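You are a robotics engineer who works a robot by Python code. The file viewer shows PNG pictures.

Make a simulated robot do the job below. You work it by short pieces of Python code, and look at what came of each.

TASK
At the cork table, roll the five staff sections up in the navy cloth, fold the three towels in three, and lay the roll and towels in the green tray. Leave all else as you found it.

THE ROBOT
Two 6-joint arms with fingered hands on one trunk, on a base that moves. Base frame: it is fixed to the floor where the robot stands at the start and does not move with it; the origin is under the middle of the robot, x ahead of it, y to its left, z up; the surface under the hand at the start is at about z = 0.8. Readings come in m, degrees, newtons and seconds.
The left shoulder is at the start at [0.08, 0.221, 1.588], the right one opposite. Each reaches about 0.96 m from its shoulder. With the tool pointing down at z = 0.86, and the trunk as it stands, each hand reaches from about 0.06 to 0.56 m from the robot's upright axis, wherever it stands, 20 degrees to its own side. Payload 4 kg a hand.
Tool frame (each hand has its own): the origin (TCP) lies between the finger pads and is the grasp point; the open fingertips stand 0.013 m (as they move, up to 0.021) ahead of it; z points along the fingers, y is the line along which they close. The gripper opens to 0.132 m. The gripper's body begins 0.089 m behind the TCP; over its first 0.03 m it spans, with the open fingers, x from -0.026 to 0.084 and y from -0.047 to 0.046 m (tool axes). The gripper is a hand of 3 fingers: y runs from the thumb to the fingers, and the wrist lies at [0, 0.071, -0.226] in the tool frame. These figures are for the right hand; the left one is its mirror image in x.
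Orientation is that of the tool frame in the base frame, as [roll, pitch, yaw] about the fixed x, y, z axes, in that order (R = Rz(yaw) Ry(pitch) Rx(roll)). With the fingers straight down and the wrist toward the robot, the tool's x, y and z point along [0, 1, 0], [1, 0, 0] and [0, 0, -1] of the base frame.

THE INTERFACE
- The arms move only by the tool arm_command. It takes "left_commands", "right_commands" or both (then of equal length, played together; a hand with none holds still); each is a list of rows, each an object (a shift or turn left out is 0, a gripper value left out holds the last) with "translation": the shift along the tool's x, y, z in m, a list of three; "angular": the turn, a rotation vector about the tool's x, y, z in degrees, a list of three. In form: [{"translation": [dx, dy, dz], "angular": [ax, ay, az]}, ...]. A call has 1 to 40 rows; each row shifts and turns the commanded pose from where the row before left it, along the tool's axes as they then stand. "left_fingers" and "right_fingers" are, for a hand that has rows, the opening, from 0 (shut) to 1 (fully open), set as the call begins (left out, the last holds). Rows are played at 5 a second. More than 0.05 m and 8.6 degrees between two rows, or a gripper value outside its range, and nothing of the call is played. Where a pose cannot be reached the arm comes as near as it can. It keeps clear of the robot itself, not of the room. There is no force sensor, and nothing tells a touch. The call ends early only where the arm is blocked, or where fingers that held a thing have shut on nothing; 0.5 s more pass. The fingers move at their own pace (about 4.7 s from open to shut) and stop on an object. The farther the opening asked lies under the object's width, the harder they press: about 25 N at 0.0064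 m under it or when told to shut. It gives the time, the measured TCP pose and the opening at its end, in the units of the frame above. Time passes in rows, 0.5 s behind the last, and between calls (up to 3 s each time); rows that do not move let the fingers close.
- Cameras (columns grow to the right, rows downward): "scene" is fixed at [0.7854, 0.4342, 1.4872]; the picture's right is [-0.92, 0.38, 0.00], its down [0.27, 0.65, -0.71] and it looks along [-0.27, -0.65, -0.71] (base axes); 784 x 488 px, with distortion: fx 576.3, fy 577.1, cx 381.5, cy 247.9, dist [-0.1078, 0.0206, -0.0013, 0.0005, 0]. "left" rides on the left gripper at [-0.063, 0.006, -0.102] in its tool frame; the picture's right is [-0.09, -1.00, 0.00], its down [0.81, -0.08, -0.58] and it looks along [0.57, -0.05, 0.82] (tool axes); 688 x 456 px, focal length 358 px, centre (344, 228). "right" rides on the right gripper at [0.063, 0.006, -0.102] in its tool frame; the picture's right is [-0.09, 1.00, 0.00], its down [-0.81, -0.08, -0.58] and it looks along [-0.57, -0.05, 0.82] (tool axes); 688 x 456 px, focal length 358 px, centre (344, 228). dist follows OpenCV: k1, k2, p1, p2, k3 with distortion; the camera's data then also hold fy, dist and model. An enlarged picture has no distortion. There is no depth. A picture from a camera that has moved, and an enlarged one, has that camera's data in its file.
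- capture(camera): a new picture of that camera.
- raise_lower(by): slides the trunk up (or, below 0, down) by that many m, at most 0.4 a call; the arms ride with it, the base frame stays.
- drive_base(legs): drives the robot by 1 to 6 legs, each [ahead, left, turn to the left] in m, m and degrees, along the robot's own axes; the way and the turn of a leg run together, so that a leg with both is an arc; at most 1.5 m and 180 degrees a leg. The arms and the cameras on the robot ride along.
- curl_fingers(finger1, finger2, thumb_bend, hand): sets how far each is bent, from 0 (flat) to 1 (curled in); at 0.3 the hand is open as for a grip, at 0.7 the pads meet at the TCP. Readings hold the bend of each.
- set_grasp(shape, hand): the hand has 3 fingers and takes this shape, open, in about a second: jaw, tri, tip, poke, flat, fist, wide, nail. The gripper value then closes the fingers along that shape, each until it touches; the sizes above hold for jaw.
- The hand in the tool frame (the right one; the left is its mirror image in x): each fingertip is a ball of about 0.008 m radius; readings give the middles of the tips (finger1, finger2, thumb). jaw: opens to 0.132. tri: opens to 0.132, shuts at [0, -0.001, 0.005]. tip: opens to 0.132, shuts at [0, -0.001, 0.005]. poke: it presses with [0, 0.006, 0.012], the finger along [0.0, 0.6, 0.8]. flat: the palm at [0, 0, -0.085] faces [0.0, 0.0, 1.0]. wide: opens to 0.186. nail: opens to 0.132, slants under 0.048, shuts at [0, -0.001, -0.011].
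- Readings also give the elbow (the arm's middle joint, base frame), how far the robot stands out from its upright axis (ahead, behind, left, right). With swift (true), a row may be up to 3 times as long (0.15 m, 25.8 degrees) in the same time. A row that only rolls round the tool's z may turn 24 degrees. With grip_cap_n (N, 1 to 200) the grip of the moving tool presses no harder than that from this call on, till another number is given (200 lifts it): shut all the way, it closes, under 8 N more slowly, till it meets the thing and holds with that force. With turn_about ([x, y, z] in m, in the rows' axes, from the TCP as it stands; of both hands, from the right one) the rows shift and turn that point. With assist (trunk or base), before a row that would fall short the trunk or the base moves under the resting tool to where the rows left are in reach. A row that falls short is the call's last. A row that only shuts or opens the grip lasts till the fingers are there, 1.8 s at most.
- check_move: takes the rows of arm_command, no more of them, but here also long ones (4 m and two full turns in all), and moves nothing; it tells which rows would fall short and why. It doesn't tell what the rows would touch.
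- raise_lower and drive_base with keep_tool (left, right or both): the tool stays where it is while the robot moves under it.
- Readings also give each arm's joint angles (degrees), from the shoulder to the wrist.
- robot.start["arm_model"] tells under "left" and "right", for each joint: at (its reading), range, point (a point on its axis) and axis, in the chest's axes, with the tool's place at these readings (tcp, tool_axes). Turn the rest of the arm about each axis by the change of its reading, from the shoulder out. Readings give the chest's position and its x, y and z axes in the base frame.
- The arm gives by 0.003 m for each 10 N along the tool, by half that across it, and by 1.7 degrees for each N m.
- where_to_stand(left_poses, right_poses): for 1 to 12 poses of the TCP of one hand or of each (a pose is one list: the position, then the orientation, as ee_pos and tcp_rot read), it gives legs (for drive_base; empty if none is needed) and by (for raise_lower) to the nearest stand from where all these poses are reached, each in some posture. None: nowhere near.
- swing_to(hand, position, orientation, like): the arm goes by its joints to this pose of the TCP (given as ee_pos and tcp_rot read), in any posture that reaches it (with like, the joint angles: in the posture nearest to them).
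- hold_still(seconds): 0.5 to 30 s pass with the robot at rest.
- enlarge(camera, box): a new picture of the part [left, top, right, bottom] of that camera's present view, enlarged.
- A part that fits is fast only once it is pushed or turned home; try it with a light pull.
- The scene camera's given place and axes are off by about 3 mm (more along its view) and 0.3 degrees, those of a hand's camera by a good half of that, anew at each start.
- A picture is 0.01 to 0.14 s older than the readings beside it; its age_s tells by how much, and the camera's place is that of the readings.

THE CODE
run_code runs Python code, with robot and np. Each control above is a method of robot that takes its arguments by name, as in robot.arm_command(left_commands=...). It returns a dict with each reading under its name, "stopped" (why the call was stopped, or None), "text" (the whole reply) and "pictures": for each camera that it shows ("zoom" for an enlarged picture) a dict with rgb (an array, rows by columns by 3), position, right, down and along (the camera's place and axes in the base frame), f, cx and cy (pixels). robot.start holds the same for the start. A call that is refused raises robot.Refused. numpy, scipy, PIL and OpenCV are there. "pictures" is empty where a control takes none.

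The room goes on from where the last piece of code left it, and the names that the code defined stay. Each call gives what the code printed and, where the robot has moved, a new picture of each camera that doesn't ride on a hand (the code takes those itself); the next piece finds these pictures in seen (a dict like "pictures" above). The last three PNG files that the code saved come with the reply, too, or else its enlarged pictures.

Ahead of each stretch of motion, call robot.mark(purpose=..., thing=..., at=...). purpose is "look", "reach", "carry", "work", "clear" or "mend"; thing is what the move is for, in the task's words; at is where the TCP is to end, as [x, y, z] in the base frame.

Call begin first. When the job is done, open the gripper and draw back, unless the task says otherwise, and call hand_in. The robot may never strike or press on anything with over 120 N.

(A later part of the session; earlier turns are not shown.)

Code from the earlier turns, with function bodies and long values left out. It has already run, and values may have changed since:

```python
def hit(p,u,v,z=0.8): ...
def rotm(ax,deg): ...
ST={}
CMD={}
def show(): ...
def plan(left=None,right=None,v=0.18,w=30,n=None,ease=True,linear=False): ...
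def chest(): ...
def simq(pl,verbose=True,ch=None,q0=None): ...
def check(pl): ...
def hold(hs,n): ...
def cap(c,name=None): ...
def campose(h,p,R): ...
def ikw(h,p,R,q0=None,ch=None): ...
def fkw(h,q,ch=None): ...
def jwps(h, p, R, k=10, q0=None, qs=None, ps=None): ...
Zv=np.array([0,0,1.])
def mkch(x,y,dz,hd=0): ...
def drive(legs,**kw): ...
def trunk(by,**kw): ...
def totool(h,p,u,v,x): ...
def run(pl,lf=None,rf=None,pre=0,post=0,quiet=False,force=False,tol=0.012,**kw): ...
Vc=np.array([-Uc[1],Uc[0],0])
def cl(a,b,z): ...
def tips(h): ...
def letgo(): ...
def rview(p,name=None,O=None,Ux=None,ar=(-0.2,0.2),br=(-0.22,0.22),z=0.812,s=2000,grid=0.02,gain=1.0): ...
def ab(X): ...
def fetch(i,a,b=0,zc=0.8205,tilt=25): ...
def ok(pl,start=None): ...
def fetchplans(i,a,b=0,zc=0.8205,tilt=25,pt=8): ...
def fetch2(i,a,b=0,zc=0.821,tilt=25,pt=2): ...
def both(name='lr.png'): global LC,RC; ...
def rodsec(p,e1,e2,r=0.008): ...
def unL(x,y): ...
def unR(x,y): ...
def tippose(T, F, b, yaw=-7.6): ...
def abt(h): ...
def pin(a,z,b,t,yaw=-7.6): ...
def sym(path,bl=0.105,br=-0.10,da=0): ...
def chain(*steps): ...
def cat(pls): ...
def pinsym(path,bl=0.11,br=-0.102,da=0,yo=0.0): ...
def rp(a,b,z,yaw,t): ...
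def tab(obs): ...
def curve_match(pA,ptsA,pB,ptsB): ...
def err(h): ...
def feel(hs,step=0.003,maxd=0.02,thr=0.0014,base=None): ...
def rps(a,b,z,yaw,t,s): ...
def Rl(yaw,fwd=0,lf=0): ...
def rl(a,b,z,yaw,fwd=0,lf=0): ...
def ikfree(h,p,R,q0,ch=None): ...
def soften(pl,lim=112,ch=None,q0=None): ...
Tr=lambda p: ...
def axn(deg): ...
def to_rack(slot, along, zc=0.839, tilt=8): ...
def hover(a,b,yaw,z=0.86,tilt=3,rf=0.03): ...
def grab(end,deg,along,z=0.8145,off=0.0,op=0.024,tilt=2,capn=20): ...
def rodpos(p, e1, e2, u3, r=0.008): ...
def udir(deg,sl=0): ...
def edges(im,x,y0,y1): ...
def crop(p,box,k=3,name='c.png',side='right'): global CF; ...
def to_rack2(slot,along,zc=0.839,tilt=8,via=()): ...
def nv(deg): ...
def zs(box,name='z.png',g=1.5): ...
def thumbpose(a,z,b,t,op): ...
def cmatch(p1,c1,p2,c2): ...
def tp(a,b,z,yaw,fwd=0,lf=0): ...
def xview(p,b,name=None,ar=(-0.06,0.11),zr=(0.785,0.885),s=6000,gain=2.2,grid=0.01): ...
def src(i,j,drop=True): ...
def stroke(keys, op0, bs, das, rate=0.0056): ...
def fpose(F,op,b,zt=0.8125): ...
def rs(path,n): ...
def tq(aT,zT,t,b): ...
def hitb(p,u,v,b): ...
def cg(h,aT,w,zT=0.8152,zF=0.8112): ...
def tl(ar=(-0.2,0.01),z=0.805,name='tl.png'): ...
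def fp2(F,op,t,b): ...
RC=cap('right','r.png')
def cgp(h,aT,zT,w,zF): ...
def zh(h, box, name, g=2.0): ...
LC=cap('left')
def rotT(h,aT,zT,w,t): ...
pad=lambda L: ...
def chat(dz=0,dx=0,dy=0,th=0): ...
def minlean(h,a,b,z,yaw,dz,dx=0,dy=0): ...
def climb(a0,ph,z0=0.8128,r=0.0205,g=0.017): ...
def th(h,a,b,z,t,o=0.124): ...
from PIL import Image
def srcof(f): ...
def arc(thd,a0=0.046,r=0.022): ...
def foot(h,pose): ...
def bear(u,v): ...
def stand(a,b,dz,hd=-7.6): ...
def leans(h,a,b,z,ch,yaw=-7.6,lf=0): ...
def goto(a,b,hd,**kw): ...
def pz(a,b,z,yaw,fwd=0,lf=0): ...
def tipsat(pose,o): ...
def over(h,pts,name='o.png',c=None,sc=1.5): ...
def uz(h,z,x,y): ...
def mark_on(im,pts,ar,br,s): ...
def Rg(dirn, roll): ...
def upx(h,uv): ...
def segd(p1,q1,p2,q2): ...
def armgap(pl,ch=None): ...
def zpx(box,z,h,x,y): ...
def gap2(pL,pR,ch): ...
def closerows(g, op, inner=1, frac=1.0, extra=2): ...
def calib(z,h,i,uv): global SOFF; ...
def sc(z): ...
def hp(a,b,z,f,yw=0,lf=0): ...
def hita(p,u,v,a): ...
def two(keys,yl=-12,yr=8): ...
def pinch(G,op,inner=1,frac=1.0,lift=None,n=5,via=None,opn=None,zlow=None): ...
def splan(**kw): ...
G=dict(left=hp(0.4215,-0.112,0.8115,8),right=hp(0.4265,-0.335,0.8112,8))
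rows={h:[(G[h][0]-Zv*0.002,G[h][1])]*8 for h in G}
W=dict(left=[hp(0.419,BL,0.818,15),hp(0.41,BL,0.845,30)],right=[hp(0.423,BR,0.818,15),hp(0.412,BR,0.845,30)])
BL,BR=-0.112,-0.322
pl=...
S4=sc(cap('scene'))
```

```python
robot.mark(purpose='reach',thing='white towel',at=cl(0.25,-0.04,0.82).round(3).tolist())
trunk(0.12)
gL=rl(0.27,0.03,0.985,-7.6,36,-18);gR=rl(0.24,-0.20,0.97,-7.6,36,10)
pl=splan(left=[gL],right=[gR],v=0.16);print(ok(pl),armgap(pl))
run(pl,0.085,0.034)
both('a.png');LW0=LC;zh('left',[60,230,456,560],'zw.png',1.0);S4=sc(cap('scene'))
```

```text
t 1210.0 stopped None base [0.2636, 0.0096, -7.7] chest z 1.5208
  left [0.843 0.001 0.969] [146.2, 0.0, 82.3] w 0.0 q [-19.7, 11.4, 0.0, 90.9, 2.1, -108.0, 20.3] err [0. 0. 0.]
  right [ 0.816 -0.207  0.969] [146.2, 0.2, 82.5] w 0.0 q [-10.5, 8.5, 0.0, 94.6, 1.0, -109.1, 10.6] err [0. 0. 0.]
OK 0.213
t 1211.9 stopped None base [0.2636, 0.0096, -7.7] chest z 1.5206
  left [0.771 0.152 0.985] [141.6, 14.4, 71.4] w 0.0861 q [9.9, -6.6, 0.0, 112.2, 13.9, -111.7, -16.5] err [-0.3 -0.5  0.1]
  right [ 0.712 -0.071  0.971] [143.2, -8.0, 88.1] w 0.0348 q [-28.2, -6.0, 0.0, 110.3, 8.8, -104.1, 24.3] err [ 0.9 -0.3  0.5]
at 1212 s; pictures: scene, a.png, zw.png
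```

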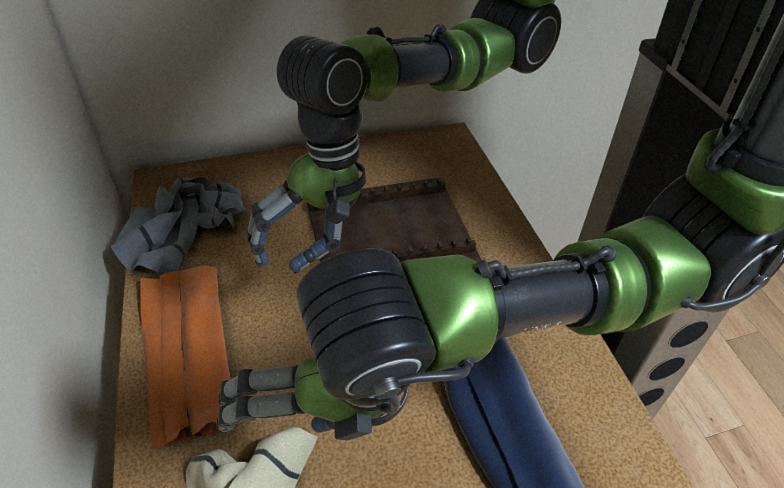

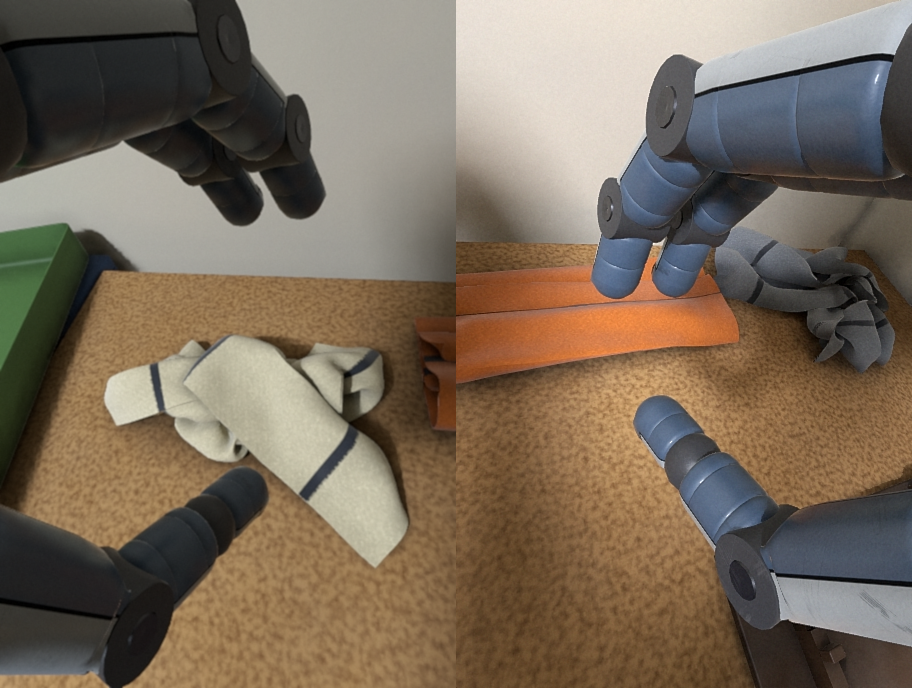

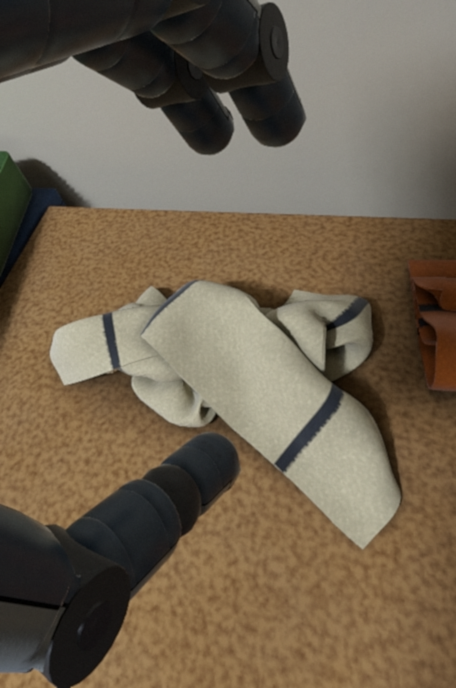

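```python
print('C1',tab([(LC,*unL(376,568)),(S4,318,436)]),ab(hit(LC,*unL(376,568),0.803)).round(3),'C3',ab(hit(LC,*unL(115,425),0.803)).round(3))
rview(LC,'r.png',ar=(0.18,0.46),br=(-0.1,0.3),z=0.804,s=2800,gain=1.0,grid=0.02);zh('left',[90,340,230,470],'zw.png',1.0);
```

```text
C1 (array([ 0.233, -0.037,  0.792]), np.float64(0.0003)) [ 0.232 -0.036  0.803] C3 [0.292 0.184 0.803]
at 1212 s; pictures: r.png, zw.png
```

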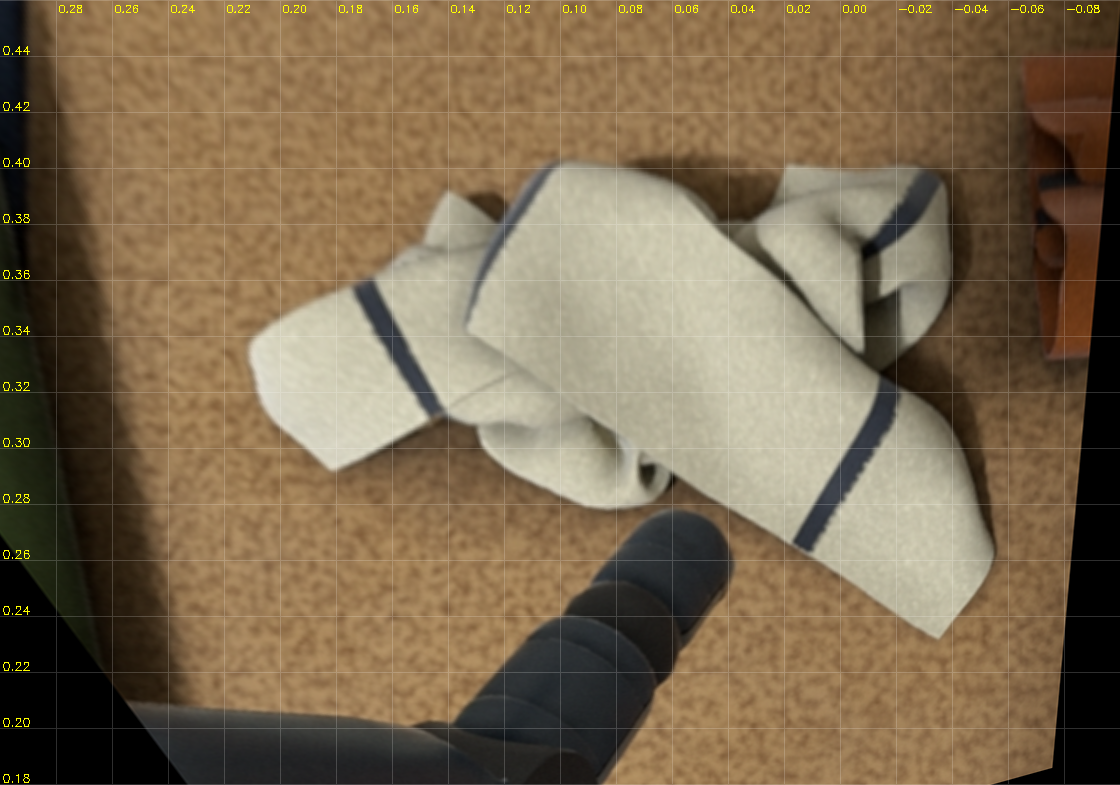

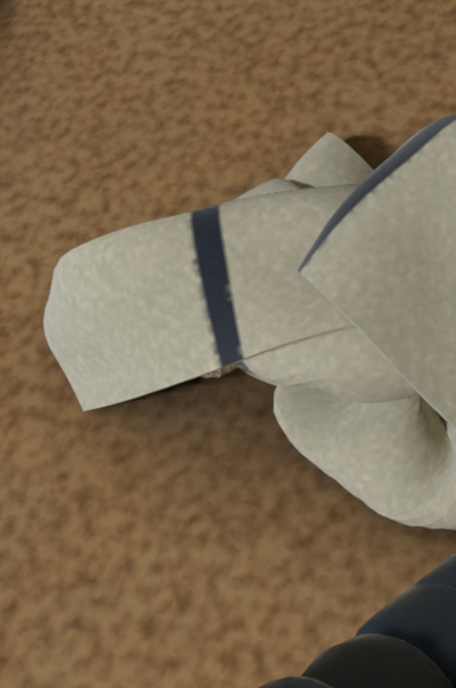

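```python
G=dict(right=pz(0.2465,-0.023,0.8080,-7.6-32,0,0),left=pz(0.301,0.165,0.8080,-7.6+26,1,0))
pre={h:(G[h][0]+Zv*0.055,rotm(Vc,-14)@G[h][1]) for h in G}
pl=splan(**{h:[pre[h]] for h in G},v=0.14);print(ok(pl),armgap(pl))
print(leans('right',0.2465,-0.023,0.813,chest(),-39.6),leans('left',0.301,0.165,0.813,chest(),18.4))
run(pl,0.032,0.032,post=1);both('a.png')
over('left',tipsat(G['left'],0.032),'ol.png',sc=1.2);over('right',tipsat(G['right'],0.032),'or.png',sc=1.2)
Image.fromarray(np.hstack([np.array(Image.open('ol.png')),np.array(Image.open('or.png'))])).save('o.png')
```

```text
OK 0.195
(8, 80) (0, 88)
t 1215.2 stopped None base [0.2636, 0.0096, -7.7] chest z 1.5206
  left [0.82  0.282 0.868] [166.2, 6.7, 107.7] w 0.0323 q [19.4, 13.1, 0.0, 73.2, 9.3, -111.5, 5.9] err [ 0.4 -0.4 -0.1]
  right [0.742 0.104 0.869] [168.1, -7.2, 50.9] w 0.0319 q [-41.5, 22.5, 0.0, 59.5, 28.9, -84.7, 67.6] err [1.4 0.5 0.9]
at 1215 s; pictures: scene, ol.png, or.png, o.png
```

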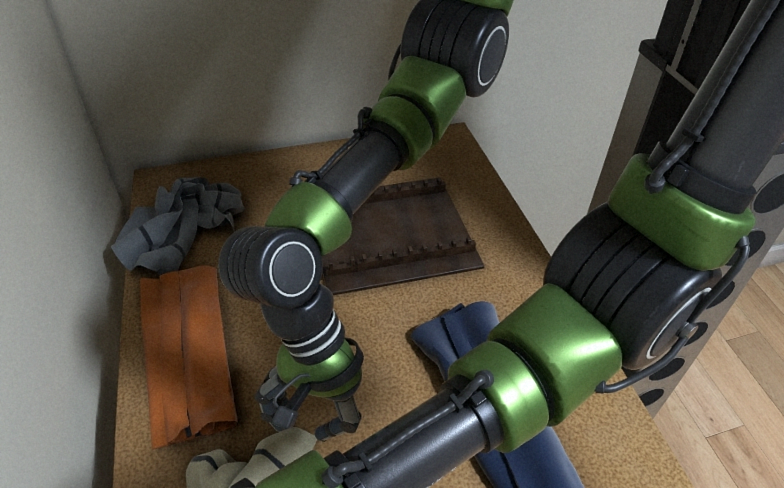

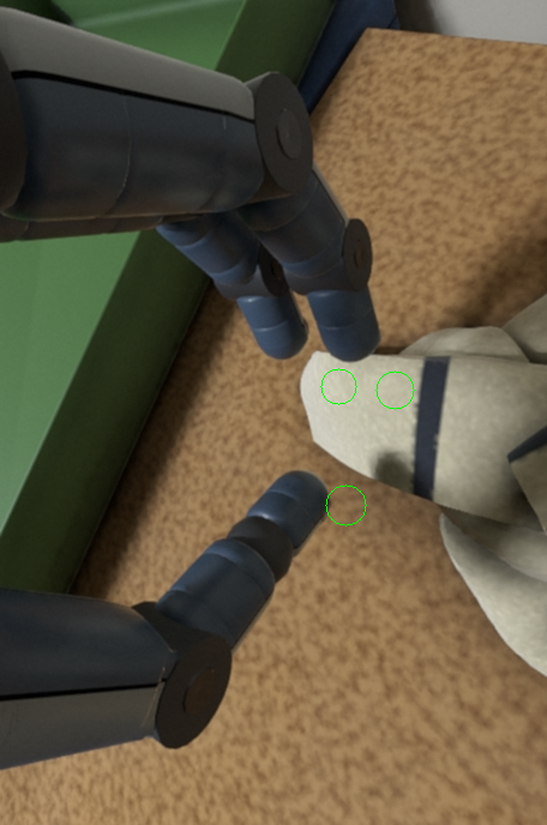

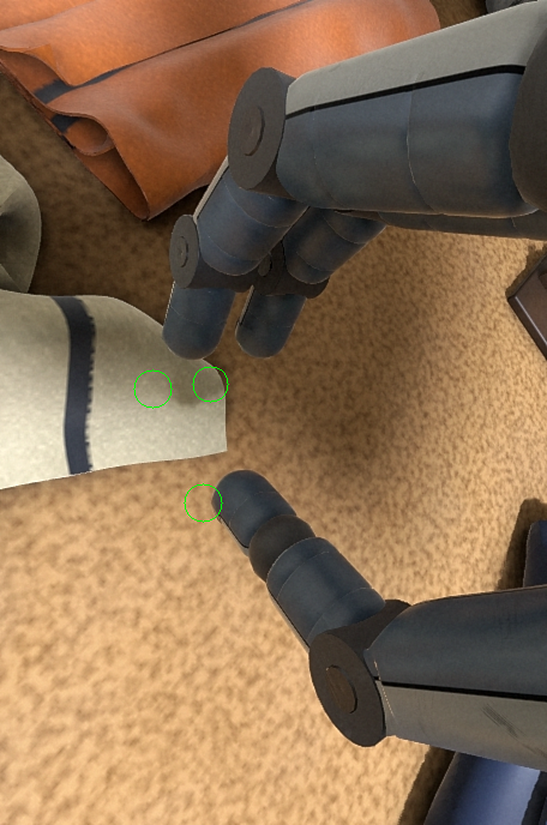

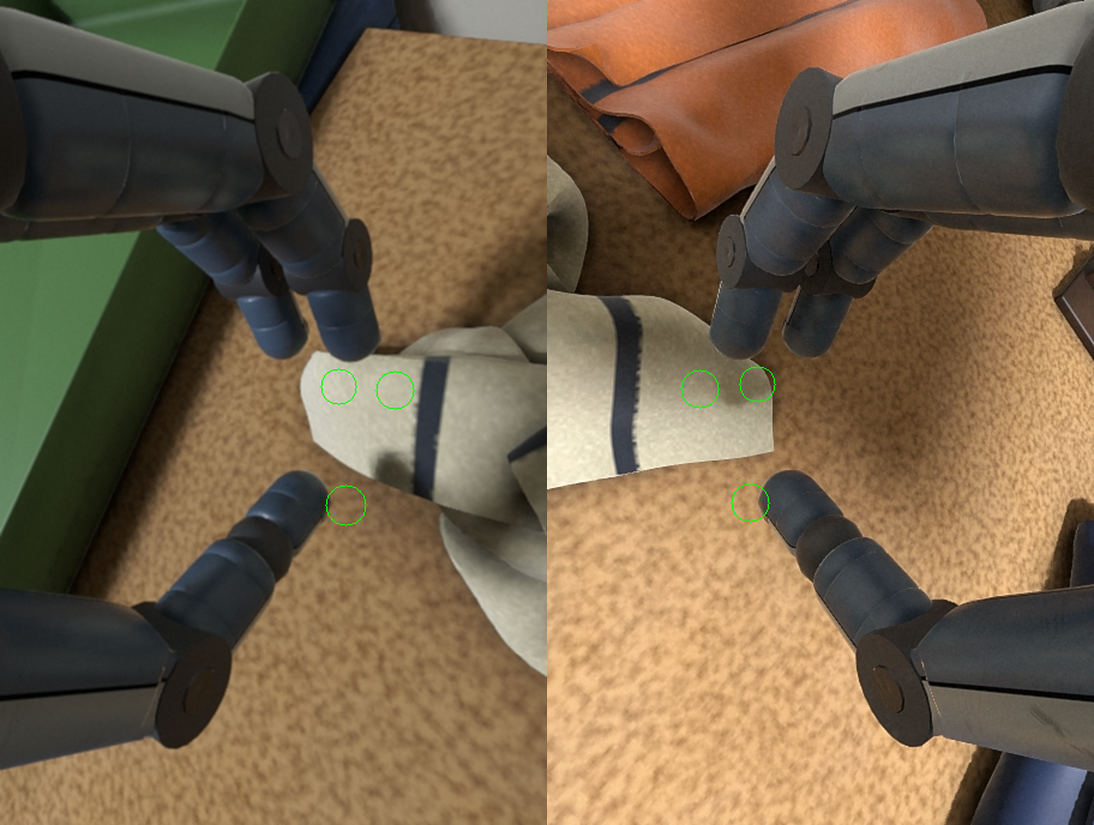

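```python
print('C3',tab([(LW0,*unL(115,425)),(LC,*unL(262,367.5))]),'stripe',tab([(LW0,*unL(163,411)),(LC,*unL(352.5,414))]),'stripe far',tab([(LW0,*unL(155,365)),(LC,*unL(364,297))]))
print('C1',tab([(LW0,*unL(376,568)),(RC,*unR(456+226/1.2,451/1.2))]))
G=dict(right=pz(0.251,-0.022,0.8080,-7.6-32,0,0),left=pz(0.301,0.166,0.8108,-7.6+26,8,0))
via={h:[(G[h][0]+Zv*0.02,rotm(Vc,-5)@G[h][1])] for h in G}
print(ok(soften(plan(**{h:via[h]+[G[h]] for h in G},n=6),lim=113.6)))
```

```text
C3 (array([0.292, 0.183, 0.803]), np.float64(0.0004)) stripe (array([0.301, 0.13 , 0.831]), np.float64(0.0006)) stripe far (array([0.342, 0.152, 0.832]), np.float64(0.0004))
C1 (array([ 0.233, -0.037,  0.794]), np.float64(0.0003))
right hand would fall short: row 5, 6 (row 5: the arm is stretched; short by 0.008 m and 2.0 degrees; the last pose is in reach with the trunk moved by -0.15 m; with assist the robot looks for a place from which the rows are in reach)
at 1215 s; pictures: scene
```

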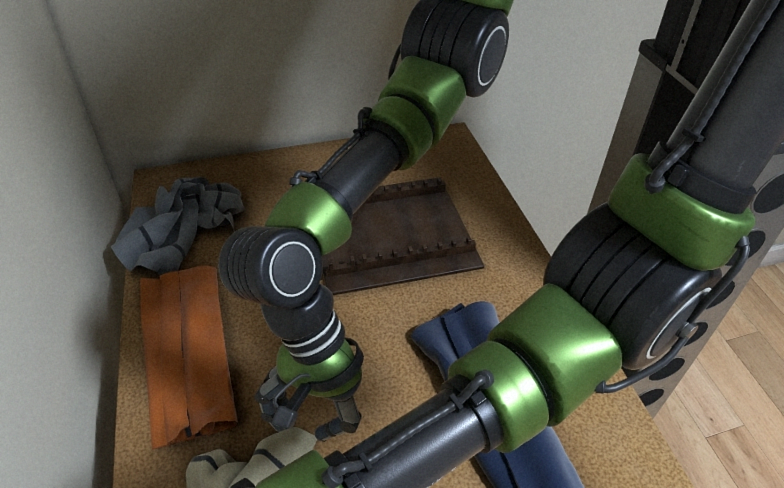

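```python
trunk(-0.03)
G=dict(right=pz(0.251,-0.022,0.8078,-7.6-32,0,0),left=pz(0.301,0.166,0.8092,-7.6+26,3,0))
pl=soften(plan(**{h:[G[h]] for h in G},n=4),lim=113.6);print(ok(pl))
run(pl,quiet=True);print(abt('left'),abt('right'))
run(hold(['left','right'],8),0,0,quiet=True,grip_cap_n=22);print(ST['left_fingertips'],ST['right_fingertips'])
pl=plan(**{h:[(G[h][0]+Zv*0.015,rotm(Vc,-6)@G[h][1]),(G[h][0]+Zv*0.06,rotm(Vc,-20)@G[h][1])] for h in G},n=6);print(ok(pl));run(pl)
both('a.png')
```

```text
t 1216.4 stopped None base [0.2636, 0.0096, -7.7] chest z 1.4909
  left [0.82  0.282 0.839] [166.2, 6.7, 107.7] w 0.0323 q [19.3, 13.0, 0.0, 73.3, 9.3, -111.6, 6.0] err [0. 0. 0.]
  right [0.742 0.103 0.839] [168.1, -7.2, 50.9] w 0.0319 q [-41.4, 22.4, 0.0, 59.5, 28.9, -84.7, 67.5] err [0. 0. 0.]
OK
[[0.3275, 0.1667, 0.8121], [0.3175, 0.1877, 0.8114], [0.2783, 0.1561, 0.81]] [[0.2793, -0.0228, 0.8113], [0.2673, -0.044, 0.8101], [0.2315, -0.0072, 0.8105]]
[[-0.0119, 0.0092, 0.0048], [0.012, 0.0077, 0.0068], [-0.0005, -0.0027, 0.0039]] [[0.0121, 0.0113, 0.0055], [-0.0115, 0.0115, 0.0056], [0.0005, -0.0007, 0.0036]]
OK
t 1222.9 stopped None base [0.2636, 0.0096, -7.7] chest z 1.4909
  left [0.82  0.284 0.874] [159.2, 9.8, 106.7] w 0.0 q [21.0, 7.7, 0.0, 85.9, 11.2, -112.0, 4.3] err [ 0.1  0.4 -0.3]
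  right [0.746 0.104 0.873] [162.7, -10.9, 52.1] w 0.0 q [-43.1, 18.3, 0.0, 71.3, 24.9, -86.2, 70.1] err [ 1.   0.5 -0.3]
at 1223 s; pictures: scene, a.png
```

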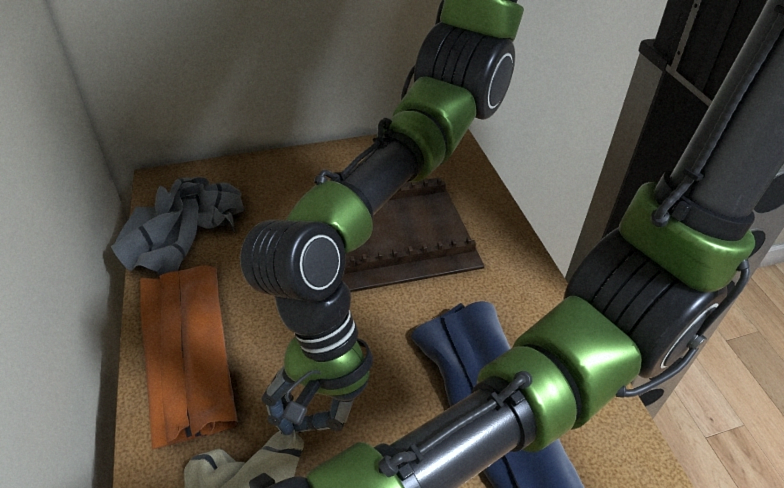

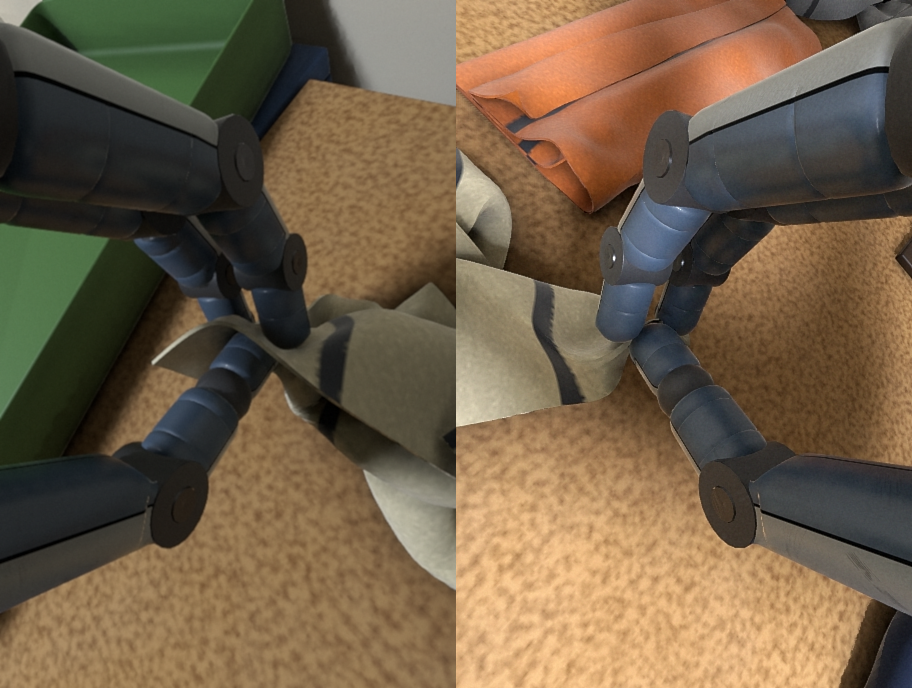

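```python
robot.mark(purpose='work',thing='white towel',at=cl(0.28,0.02,1.19).round(3).tolist())
trunk(0.09)
pl=splan(left=[hp(0.29,0.15,1.08,50,10),hp(0.28,0.13,1.19,68,0)],right=[hp(0.265,-0.06,1.08,50,-15),hp(0.28,-0.095,1.19,68,0)],v=0.16);r=ok(pl);print(r,armgap(pl))
run(pl,post=2);both('a.png');S4=sc(cap('scene'))
```

```text
t 1224.5 stopped None base [0.2636, 0.0096, -7.7] chest z 1.5809
  left [0.819 0.284 0.964] [159.2, 9.8, 106.7] w 0.0 q [20.9, 7.6, 0.0, 85.9, 11.2, -111.9, 4.3] err [0. 0. 0.]
  right [0.745 0.104 0.962] [162.7, -10.8, 52.0] w 0.0 q [-43.1, 18.1, 0.0, 71.3, 24.9, -86.2, 70.1] err [0. 0. 0.]
OK 0.147
t 1228.2 stopped None base [0.2636, 0.0096, -7.7] chest z 1.5807
  left [0.791 0.252 1.193] [112.2, 0.2, 82.3] w 0.0 q [21.2, -17.2, 0.0, 136.2, 9.8, -92.7, -18.3] err [1.2 0.5 0.7]
  right [0.76  0.029 1.193] [111.9, 0.1, 82.3] w 0.0 q [-53.5, 3.6, 0.0, 115.7, -22.7, -100.8, 45.4] err [-0.2  0.2  0.8]
at 1229 s; pictures: scene, a.png
```

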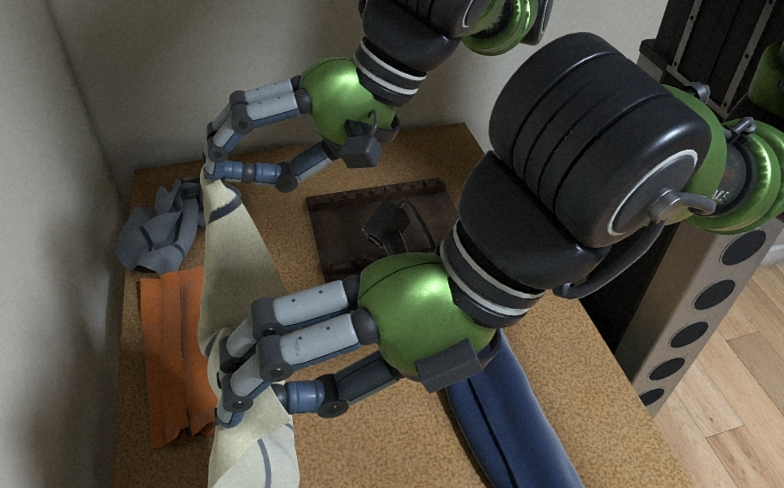

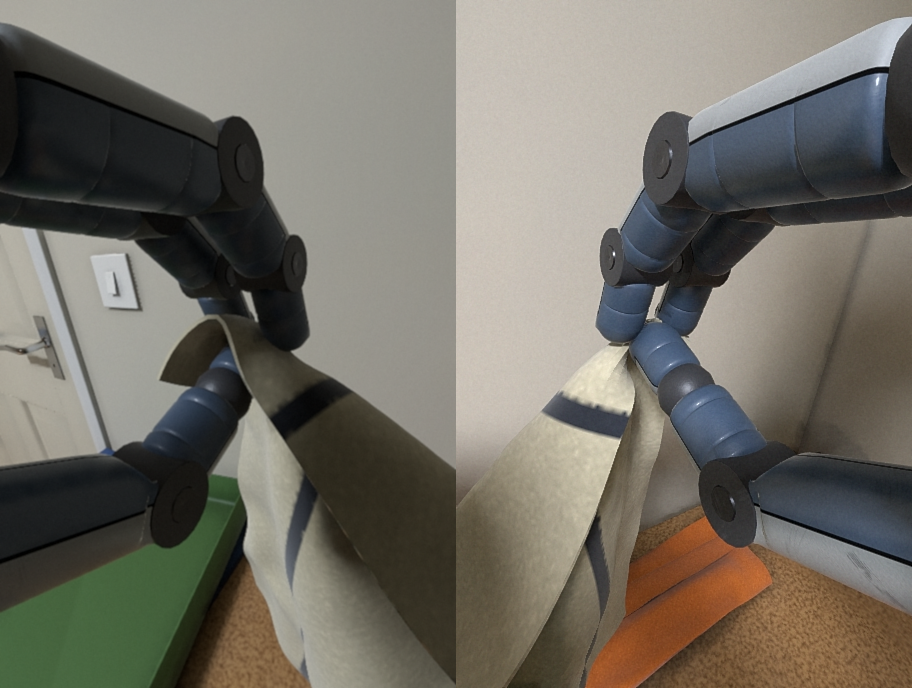

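```python
run(splan(left=[hp(0.27,0.10,1.17,66,0)],right=[hp(0.27,-0.205,1.17,66,0)],v=0.1),post=2);both('a.png');zs([150,100,420,488],'z.png',1.0);
```

```text
t 1233.6 stopped None base [0.2636, 0.0096, -7.7] chest z 1.5807
  left [0.776 0.223 1.173] [113.6, -0.1, 82.5] w 0.0 q [14.4, -20.9, 0.0, 136.1, 6.2, -89.5, -12.9] err [ 0.5 -0.   0.6]
  right [ 0.736 -0.079  1.172] [113.9, 0.1, 82.6] w 0.0 q [-41.2, -9.8, 0.0, 127.3, -16.9, -96.8, 35.7] err [0.3 0.1 0.3]
at 1234 s; pictures: scene, a.png, z.png
```

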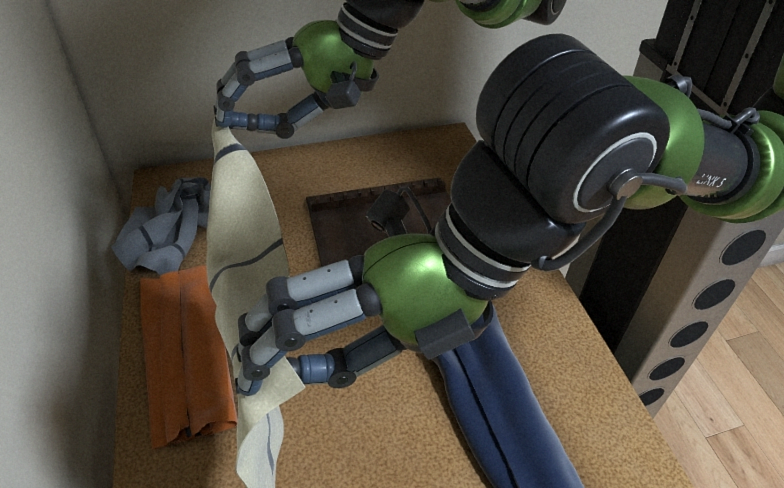

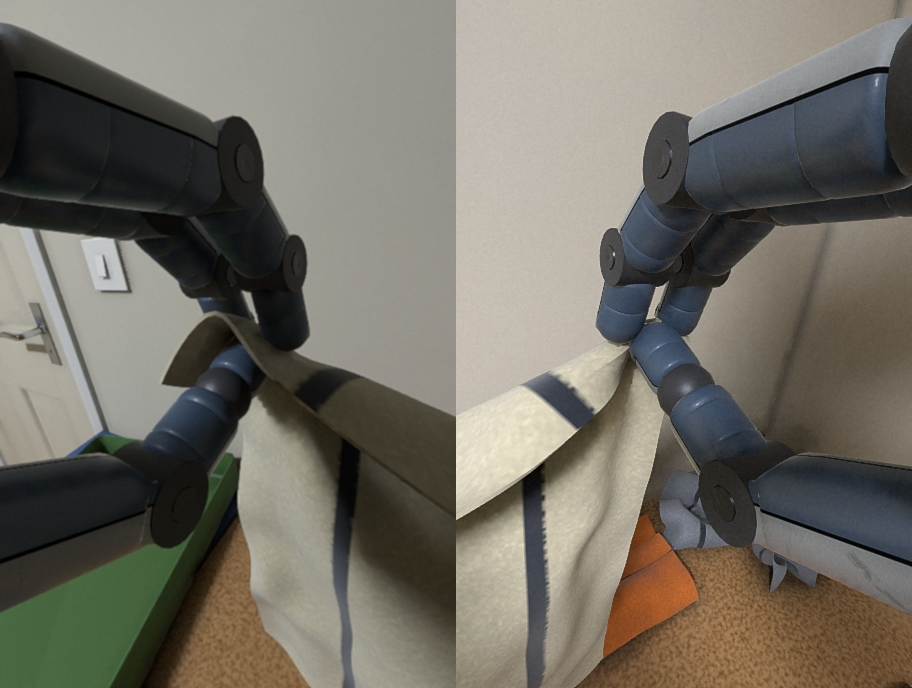

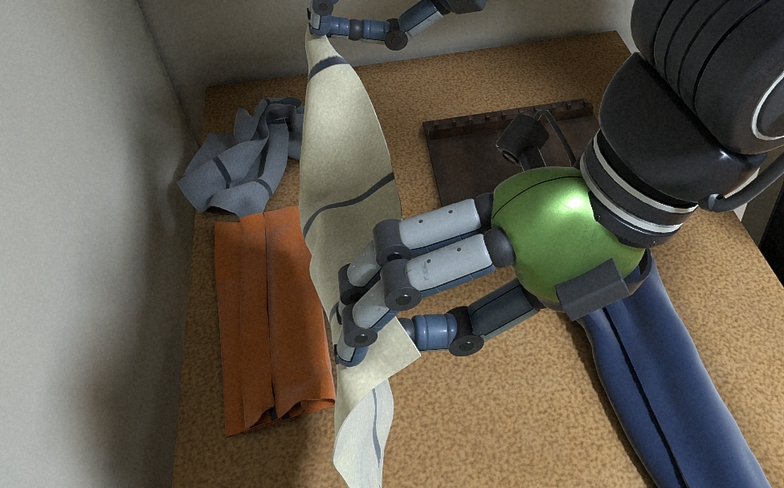

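```python
robot.mark(purpose='work',thing='white towel',at=cl(0.12,0.19,0.9).round(3).tolist())
goto(-0.275,-0.09,-7.6)
WL=[hp(0.16,0.10,1.14,64,-10),hp(0.125,0.015,1.085,60,-20),hp(0.125,0.04,1.045,54,-20),hp(0.125,0.115,0.985,46,-15),hp(0.125,0.185,0.92,36,-10)]
WR=[hp(0.33,-0.14,1.14,62,10),hp(0.40,-0.095,1.085,58,20),hp(0.40,-0.07,1.05,56,22),hp(0.385,-0.01,1.0,58,28),hp(0.37,0.04,0.96,60,32)]
pl=splan(left=WL,right=WR,v=0.13);r=ok(pl);print(r,armgap(pl));simq(pl)
print([round(float(np.linalg.norm(a[0]-b[0])),3) for a,b in zip(pl['left'],pl['right'])])
```

```text
leg [-0.061  0.089  0.1  ]
t 1236.2 stopped None base [0.2172, 0.11, -7.5] chest z 1.5807
  left [0.728 0.321 1.173] [114.0, 0.1, 82.6] w 0.0 q [14.5, -20.6, 0.0, 136.1, 6.3, -90.2, -12.8] err [0. 0. 0.]
  right [0.688 0.018 1.172] [114.0, 0.1, 82.7] w 0.0 q [-41.1, -9.9, 0.0, 127.4, -16.9, -96.9, 35.6] err [0. 0. 0.]
took 2.6 [-0.273 -0.086  0.   ]
OK 0.278
left n 22 maxerr 0.0001@21 qmin [-21. -32.   0. 104.  -2. -90. -25.] qmax [ 15. -19.   0. 138.   6. -80.   2.] maxstep 6.0 end elbow/wrist [[0.24, 0.31, 1.21], [0.57, 0.35, 1.15]]
right n 22 maxerr 0.0000@21 qmin [-39.  -9.   0.  56. -16. -96.  -1.] qmax [-19.  22.   0. 127.   0. -58.  33.] maxstep 6.0 end elbow/wrist [[0.42, -0.05, 1.25], [0.72, 0.08, 1.14]]
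[0.304, 0.302, 0.3, 0.299, 0.297, 0.296, 0.294, 0.292, 0.293, 0.297, 0.297, 0.297, 0.297, 0.295, 0.293, 0.291, 0.29, 0.289, 0.288, 0.288, 0.288, 0.288]
at 1236 s; pictures: scene
```

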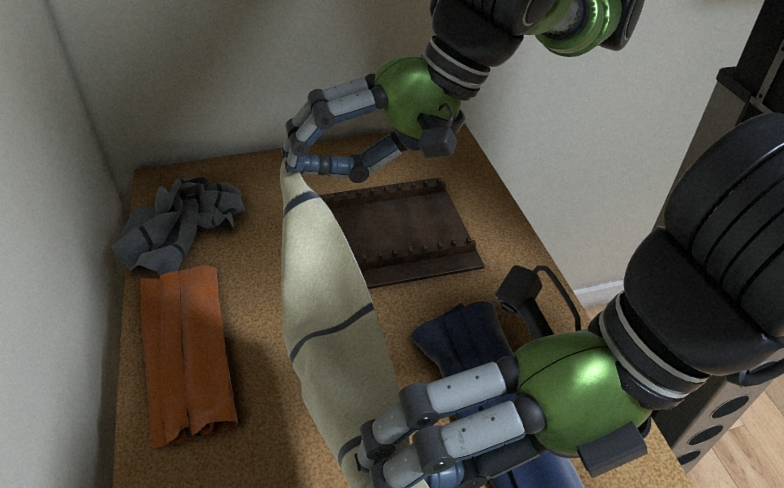

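```python
WL=[hp(0.16,0.10,1.14,64,-10),hp(0.13,0.01,1.095,60,-20),hp(0.13,0.035,1.05,54,-20),hp(0.13,0.115,0.985,46,-15),hp(0.13,0.185,0.92,36,-10)]
WR=[hp(0.34,-0.12,1.15,62,10),hp(0.42,-0.035,1.105,60,22),hp(0.415,-0.01,1.06,60,24),hp(0.40,0.035,1.01,62,30),hp(0.385,0.07,0.975,64,34)]
pl=splan(left=WL,right=WR,v=0.13);r=ok(pl);print(r,armgap(pl))
run(pl,post=1);both('a.png');S4=sc(cap('scene'))
```

```text
OK 0.244
t 1244.8 stopped None base [0.2173, 0.1099, -7.5] chest z 1.5807
  left [0.65  0.328 0.924] [143.8, 0.2, 72.2] w 0.0 q [15.2, -18.7, 0.0, 104.2, -1.5, -89.0, -25.3] err [-0.4  1.5  0.1]
  right [0.886 0.177 0.978] [116.2, 0.2, 116.3] w 0.0 q [-33.1, 24.5, 0.0, 52.6, 0.2, -53.2, -1.0] err [-0.6  1.8  0.5]
at 1245 s; pictures: scene, a.png
```

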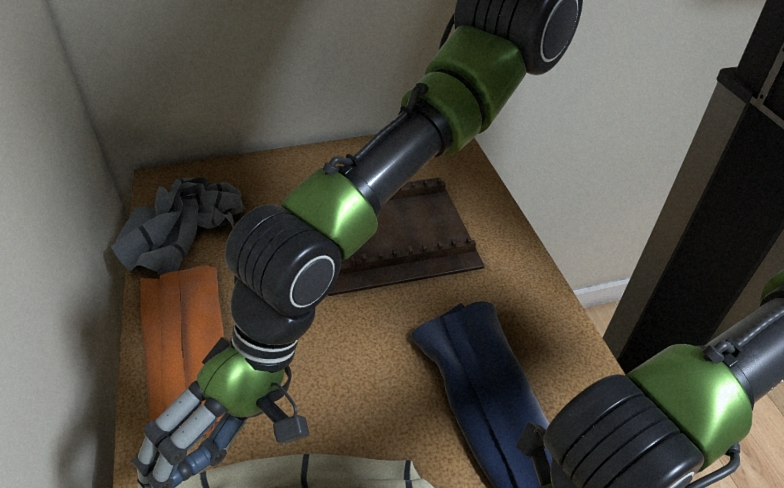

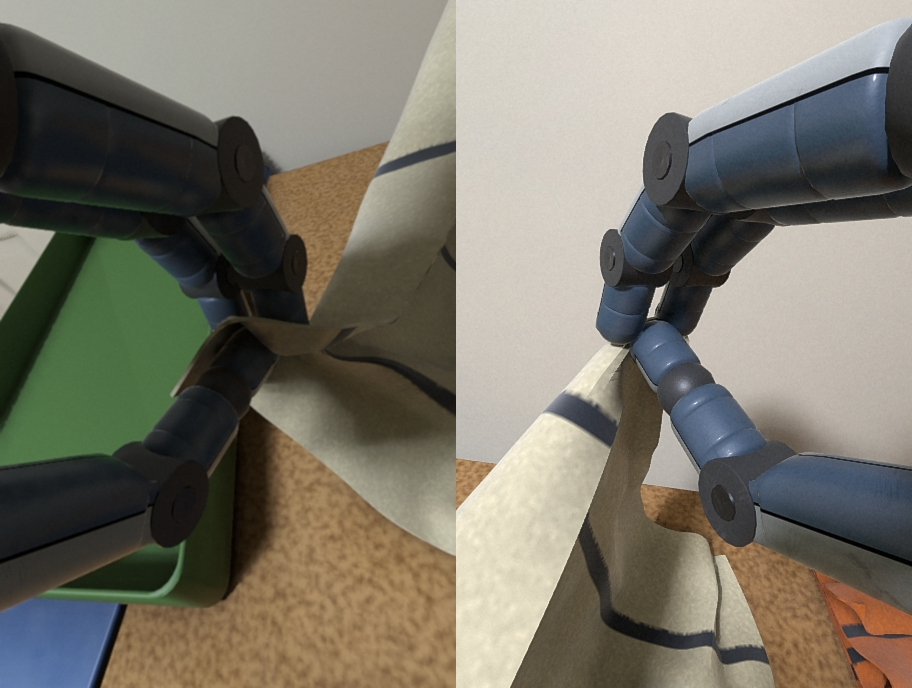

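```python
Z=zs([360,430,480,488],'z.png',1.0)
print([ab(hit(S4,*p,0.803)).round(3).tolist() for p in[(407,460),(414,460),(435,487),(307,454),(204,470)]])
```

```text
[[0.132, 0.029, 0.803], [0.123, 0.031, 0.803], [0.109, 0.071, 0.803], [0.251, -0.011, 0.803], [0.379, -0.021, 0.803]]
at 1245 s; pictures: z.png
```

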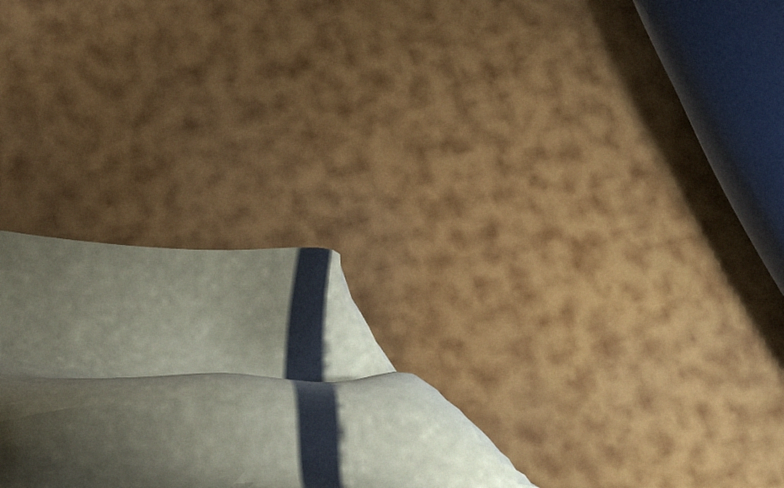

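```python
import inspect, time
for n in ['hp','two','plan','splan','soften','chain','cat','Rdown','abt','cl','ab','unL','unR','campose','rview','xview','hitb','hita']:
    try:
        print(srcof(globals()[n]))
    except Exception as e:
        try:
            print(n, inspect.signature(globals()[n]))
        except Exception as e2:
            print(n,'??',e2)
show()
S=cap('scene');Image.fromarray((255*(S['rgb']/255.)**(1/1.4)).astype(np.uint8)).resize((1176,732),Image.LANCZOS).save('s.png')
both('lr.png')
```

```text
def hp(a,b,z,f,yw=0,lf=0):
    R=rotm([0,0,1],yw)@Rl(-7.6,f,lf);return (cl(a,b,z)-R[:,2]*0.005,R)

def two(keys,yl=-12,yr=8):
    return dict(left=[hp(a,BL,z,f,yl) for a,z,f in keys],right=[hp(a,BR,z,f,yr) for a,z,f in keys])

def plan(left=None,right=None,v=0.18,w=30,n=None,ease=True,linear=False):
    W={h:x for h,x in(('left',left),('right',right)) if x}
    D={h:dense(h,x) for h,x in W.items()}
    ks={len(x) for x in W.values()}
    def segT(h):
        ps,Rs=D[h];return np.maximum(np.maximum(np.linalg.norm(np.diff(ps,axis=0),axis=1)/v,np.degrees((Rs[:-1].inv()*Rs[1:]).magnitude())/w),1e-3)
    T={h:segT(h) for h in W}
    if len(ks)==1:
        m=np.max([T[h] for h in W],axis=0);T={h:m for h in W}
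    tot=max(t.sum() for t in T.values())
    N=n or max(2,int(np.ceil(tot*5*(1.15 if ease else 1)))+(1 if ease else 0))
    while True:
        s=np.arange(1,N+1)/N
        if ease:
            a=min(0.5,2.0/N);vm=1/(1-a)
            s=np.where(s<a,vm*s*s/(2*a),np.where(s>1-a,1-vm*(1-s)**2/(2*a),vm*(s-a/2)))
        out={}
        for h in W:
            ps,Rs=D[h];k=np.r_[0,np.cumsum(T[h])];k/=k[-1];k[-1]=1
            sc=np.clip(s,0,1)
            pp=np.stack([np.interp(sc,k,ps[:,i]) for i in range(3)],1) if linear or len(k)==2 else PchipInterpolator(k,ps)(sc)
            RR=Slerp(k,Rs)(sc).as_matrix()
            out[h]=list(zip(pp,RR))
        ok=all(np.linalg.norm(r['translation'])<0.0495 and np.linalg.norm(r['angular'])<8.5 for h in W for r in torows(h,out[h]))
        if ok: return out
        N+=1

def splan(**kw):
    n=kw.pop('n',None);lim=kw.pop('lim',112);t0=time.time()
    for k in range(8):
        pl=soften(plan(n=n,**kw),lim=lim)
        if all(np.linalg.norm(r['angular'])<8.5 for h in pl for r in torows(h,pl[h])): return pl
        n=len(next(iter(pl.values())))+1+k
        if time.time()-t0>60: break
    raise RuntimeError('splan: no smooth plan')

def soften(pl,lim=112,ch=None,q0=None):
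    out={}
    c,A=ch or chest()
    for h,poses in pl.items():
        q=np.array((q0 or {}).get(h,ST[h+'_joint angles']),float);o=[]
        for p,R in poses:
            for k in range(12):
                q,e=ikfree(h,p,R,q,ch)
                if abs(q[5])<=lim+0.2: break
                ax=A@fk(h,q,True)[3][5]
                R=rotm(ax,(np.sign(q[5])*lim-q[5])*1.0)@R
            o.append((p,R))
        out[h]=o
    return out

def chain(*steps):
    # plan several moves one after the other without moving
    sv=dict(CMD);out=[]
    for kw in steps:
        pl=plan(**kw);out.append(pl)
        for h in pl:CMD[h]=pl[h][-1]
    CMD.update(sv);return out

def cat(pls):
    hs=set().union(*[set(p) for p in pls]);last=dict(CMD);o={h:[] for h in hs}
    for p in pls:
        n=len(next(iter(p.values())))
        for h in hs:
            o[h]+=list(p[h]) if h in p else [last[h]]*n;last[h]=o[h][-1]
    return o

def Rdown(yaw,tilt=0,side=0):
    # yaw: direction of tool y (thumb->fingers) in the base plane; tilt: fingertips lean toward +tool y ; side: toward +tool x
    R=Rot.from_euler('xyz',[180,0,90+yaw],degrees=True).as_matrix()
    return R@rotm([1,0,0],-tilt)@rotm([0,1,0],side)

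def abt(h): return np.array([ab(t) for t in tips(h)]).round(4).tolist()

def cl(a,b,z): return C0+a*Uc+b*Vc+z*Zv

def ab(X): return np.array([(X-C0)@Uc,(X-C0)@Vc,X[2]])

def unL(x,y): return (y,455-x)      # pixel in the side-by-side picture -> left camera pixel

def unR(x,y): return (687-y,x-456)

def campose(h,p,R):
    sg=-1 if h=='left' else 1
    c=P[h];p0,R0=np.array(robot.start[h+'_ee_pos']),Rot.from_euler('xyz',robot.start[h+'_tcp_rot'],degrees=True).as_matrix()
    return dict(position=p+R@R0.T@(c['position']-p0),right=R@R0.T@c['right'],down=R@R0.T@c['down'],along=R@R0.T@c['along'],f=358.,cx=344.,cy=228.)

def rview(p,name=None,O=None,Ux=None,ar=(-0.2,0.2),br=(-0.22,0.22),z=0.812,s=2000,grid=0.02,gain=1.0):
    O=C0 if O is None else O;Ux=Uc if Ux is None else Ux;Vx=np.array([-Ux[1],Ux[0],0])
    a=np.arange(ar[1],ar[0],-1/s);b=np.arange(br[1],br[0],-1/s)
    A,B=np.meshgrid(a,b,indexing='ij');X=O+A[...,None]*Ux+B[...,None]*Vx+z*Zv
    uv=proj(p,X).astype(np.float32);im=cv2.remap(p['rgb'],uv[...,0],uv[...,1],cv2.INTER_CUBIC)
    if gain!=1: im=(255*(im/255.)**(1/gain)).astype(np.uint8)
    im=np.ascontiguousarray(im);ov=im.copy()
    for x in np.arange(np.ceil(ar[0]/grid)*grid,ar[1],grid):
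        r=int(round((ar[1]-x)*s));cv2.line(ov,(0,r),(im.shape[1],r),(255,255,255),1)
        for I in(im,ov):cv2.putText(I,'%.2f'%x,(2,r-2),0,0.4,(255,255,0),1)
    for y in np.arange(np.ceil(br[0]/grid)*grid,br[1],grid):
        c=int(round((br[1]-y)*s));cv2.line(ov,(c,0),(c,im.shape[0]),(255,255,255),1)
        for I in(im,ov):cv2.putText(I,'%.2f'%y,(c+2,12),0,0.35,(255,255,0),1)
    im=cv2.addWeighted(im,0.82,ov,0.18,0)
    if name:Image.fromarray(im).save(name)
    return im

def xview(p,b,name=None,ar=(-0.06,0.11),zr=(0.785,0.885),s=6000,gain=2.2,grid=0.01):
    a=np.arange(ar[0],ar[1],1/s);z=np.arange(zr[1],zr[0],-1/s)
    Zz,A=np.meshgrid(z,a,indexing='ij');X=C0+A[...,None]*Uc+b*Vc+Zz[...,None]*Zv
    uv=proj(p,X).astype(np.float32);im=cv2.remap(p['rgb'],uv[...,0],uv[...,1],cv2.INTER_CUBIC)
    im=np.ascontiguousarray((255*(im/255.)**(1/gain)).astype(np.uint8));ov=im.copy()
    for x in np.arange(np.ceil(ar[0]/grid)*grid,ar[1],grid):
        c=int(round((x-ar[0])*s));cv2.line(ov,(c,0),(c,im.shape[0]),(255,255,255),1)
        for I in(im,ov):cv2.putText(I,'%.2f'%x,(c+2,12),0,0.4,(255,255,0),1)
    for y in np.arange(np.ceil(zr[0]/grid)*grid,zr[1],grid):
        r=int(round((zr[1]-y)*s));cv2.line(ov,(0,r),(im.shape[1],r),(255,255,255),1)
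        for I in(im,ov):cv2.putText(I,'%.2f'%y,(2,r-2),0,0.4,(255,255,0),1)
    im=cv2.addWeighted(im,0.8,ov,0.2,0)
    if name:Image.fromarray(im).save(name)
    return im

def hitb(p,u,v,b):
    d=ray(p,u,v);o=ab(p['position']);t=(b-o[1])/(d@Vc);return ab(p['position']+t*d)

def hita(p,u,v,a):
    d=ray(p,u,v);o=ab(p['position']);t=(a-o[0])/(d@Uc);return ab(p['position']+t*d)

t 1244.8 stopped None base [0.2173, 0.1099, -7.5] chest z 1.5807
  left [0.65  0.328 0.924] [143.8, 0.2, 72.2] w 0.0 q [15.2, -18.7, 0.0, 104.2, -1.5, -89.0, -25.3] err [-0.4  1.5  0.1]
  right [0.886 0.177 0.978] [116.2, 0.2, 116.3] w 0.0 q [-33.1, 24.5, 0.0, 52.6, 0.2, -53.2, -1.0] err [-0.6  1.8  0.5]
at 1245 s; pictures: s.png, lr.png
```

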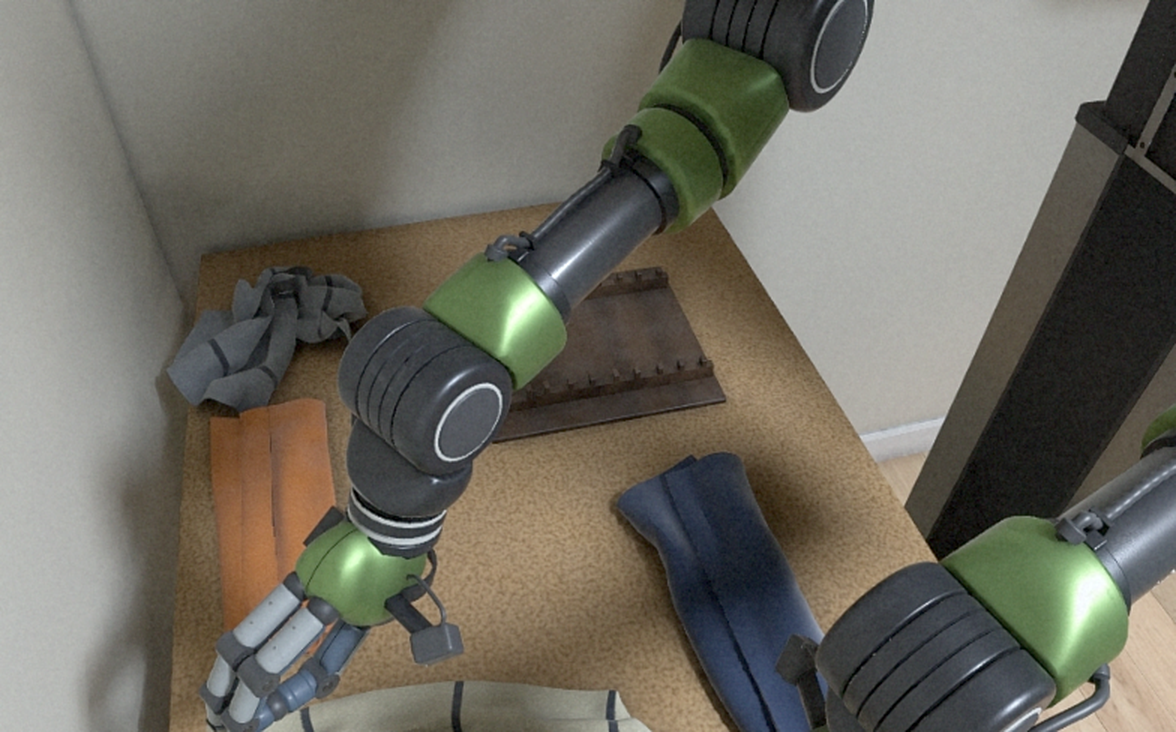

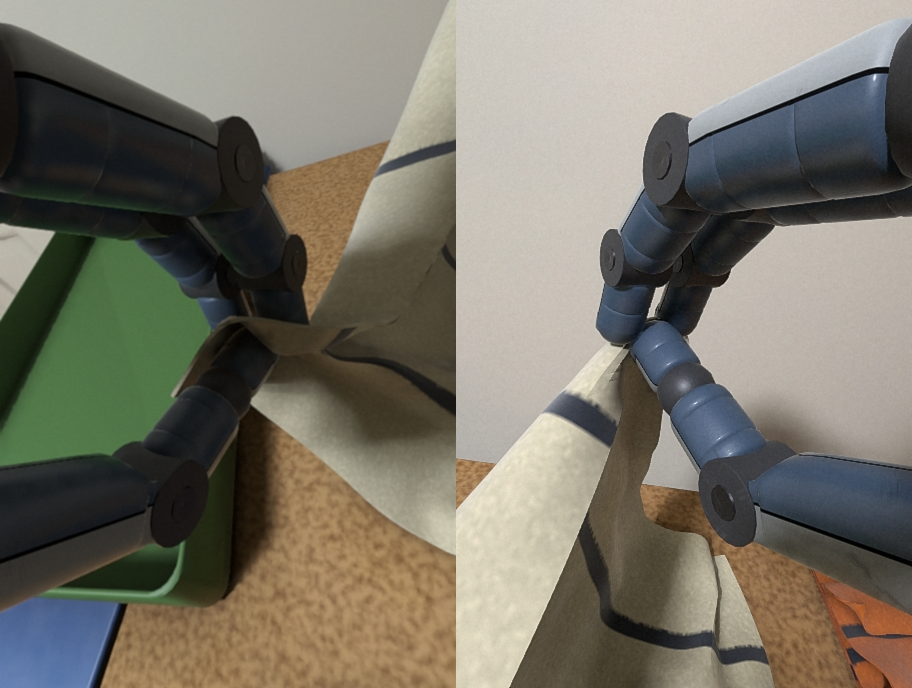

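```python
Z=zs([300,420,480,488],'z.png',1.4)
ZL=zh('left',(230,200,456,688),'zl.png',1.6)
print(Z['rgb'].shape)
print(abt('left'),abt('right'))
print(ST['left_fingertips'],ST['right_fingertips'])
```

```text
(488, 784, 3)
[[0.1319, 0.1737, 0.9265], [0.1379, 0.1971, 0.9235], [0.1264, 0.1866, 0.9212]] [[0.3811, 0.0834, 0.9851], [0.3955, 0.064, 0.9843], [0.383, 0.0701, 0.9771]]
[[-0.0121, 0.0076, 0.0027], [0.012, 0.0073, 0.006], [-0.0004, -0.0017, 0.0023]] [[0.0114, 0.0104, 0.0042], [-0.0127, 0.0101, 0.0057], [-0.0007, 0.0006, 0.0026]]
at 1245 s; pictures: z.png, zl.png
```

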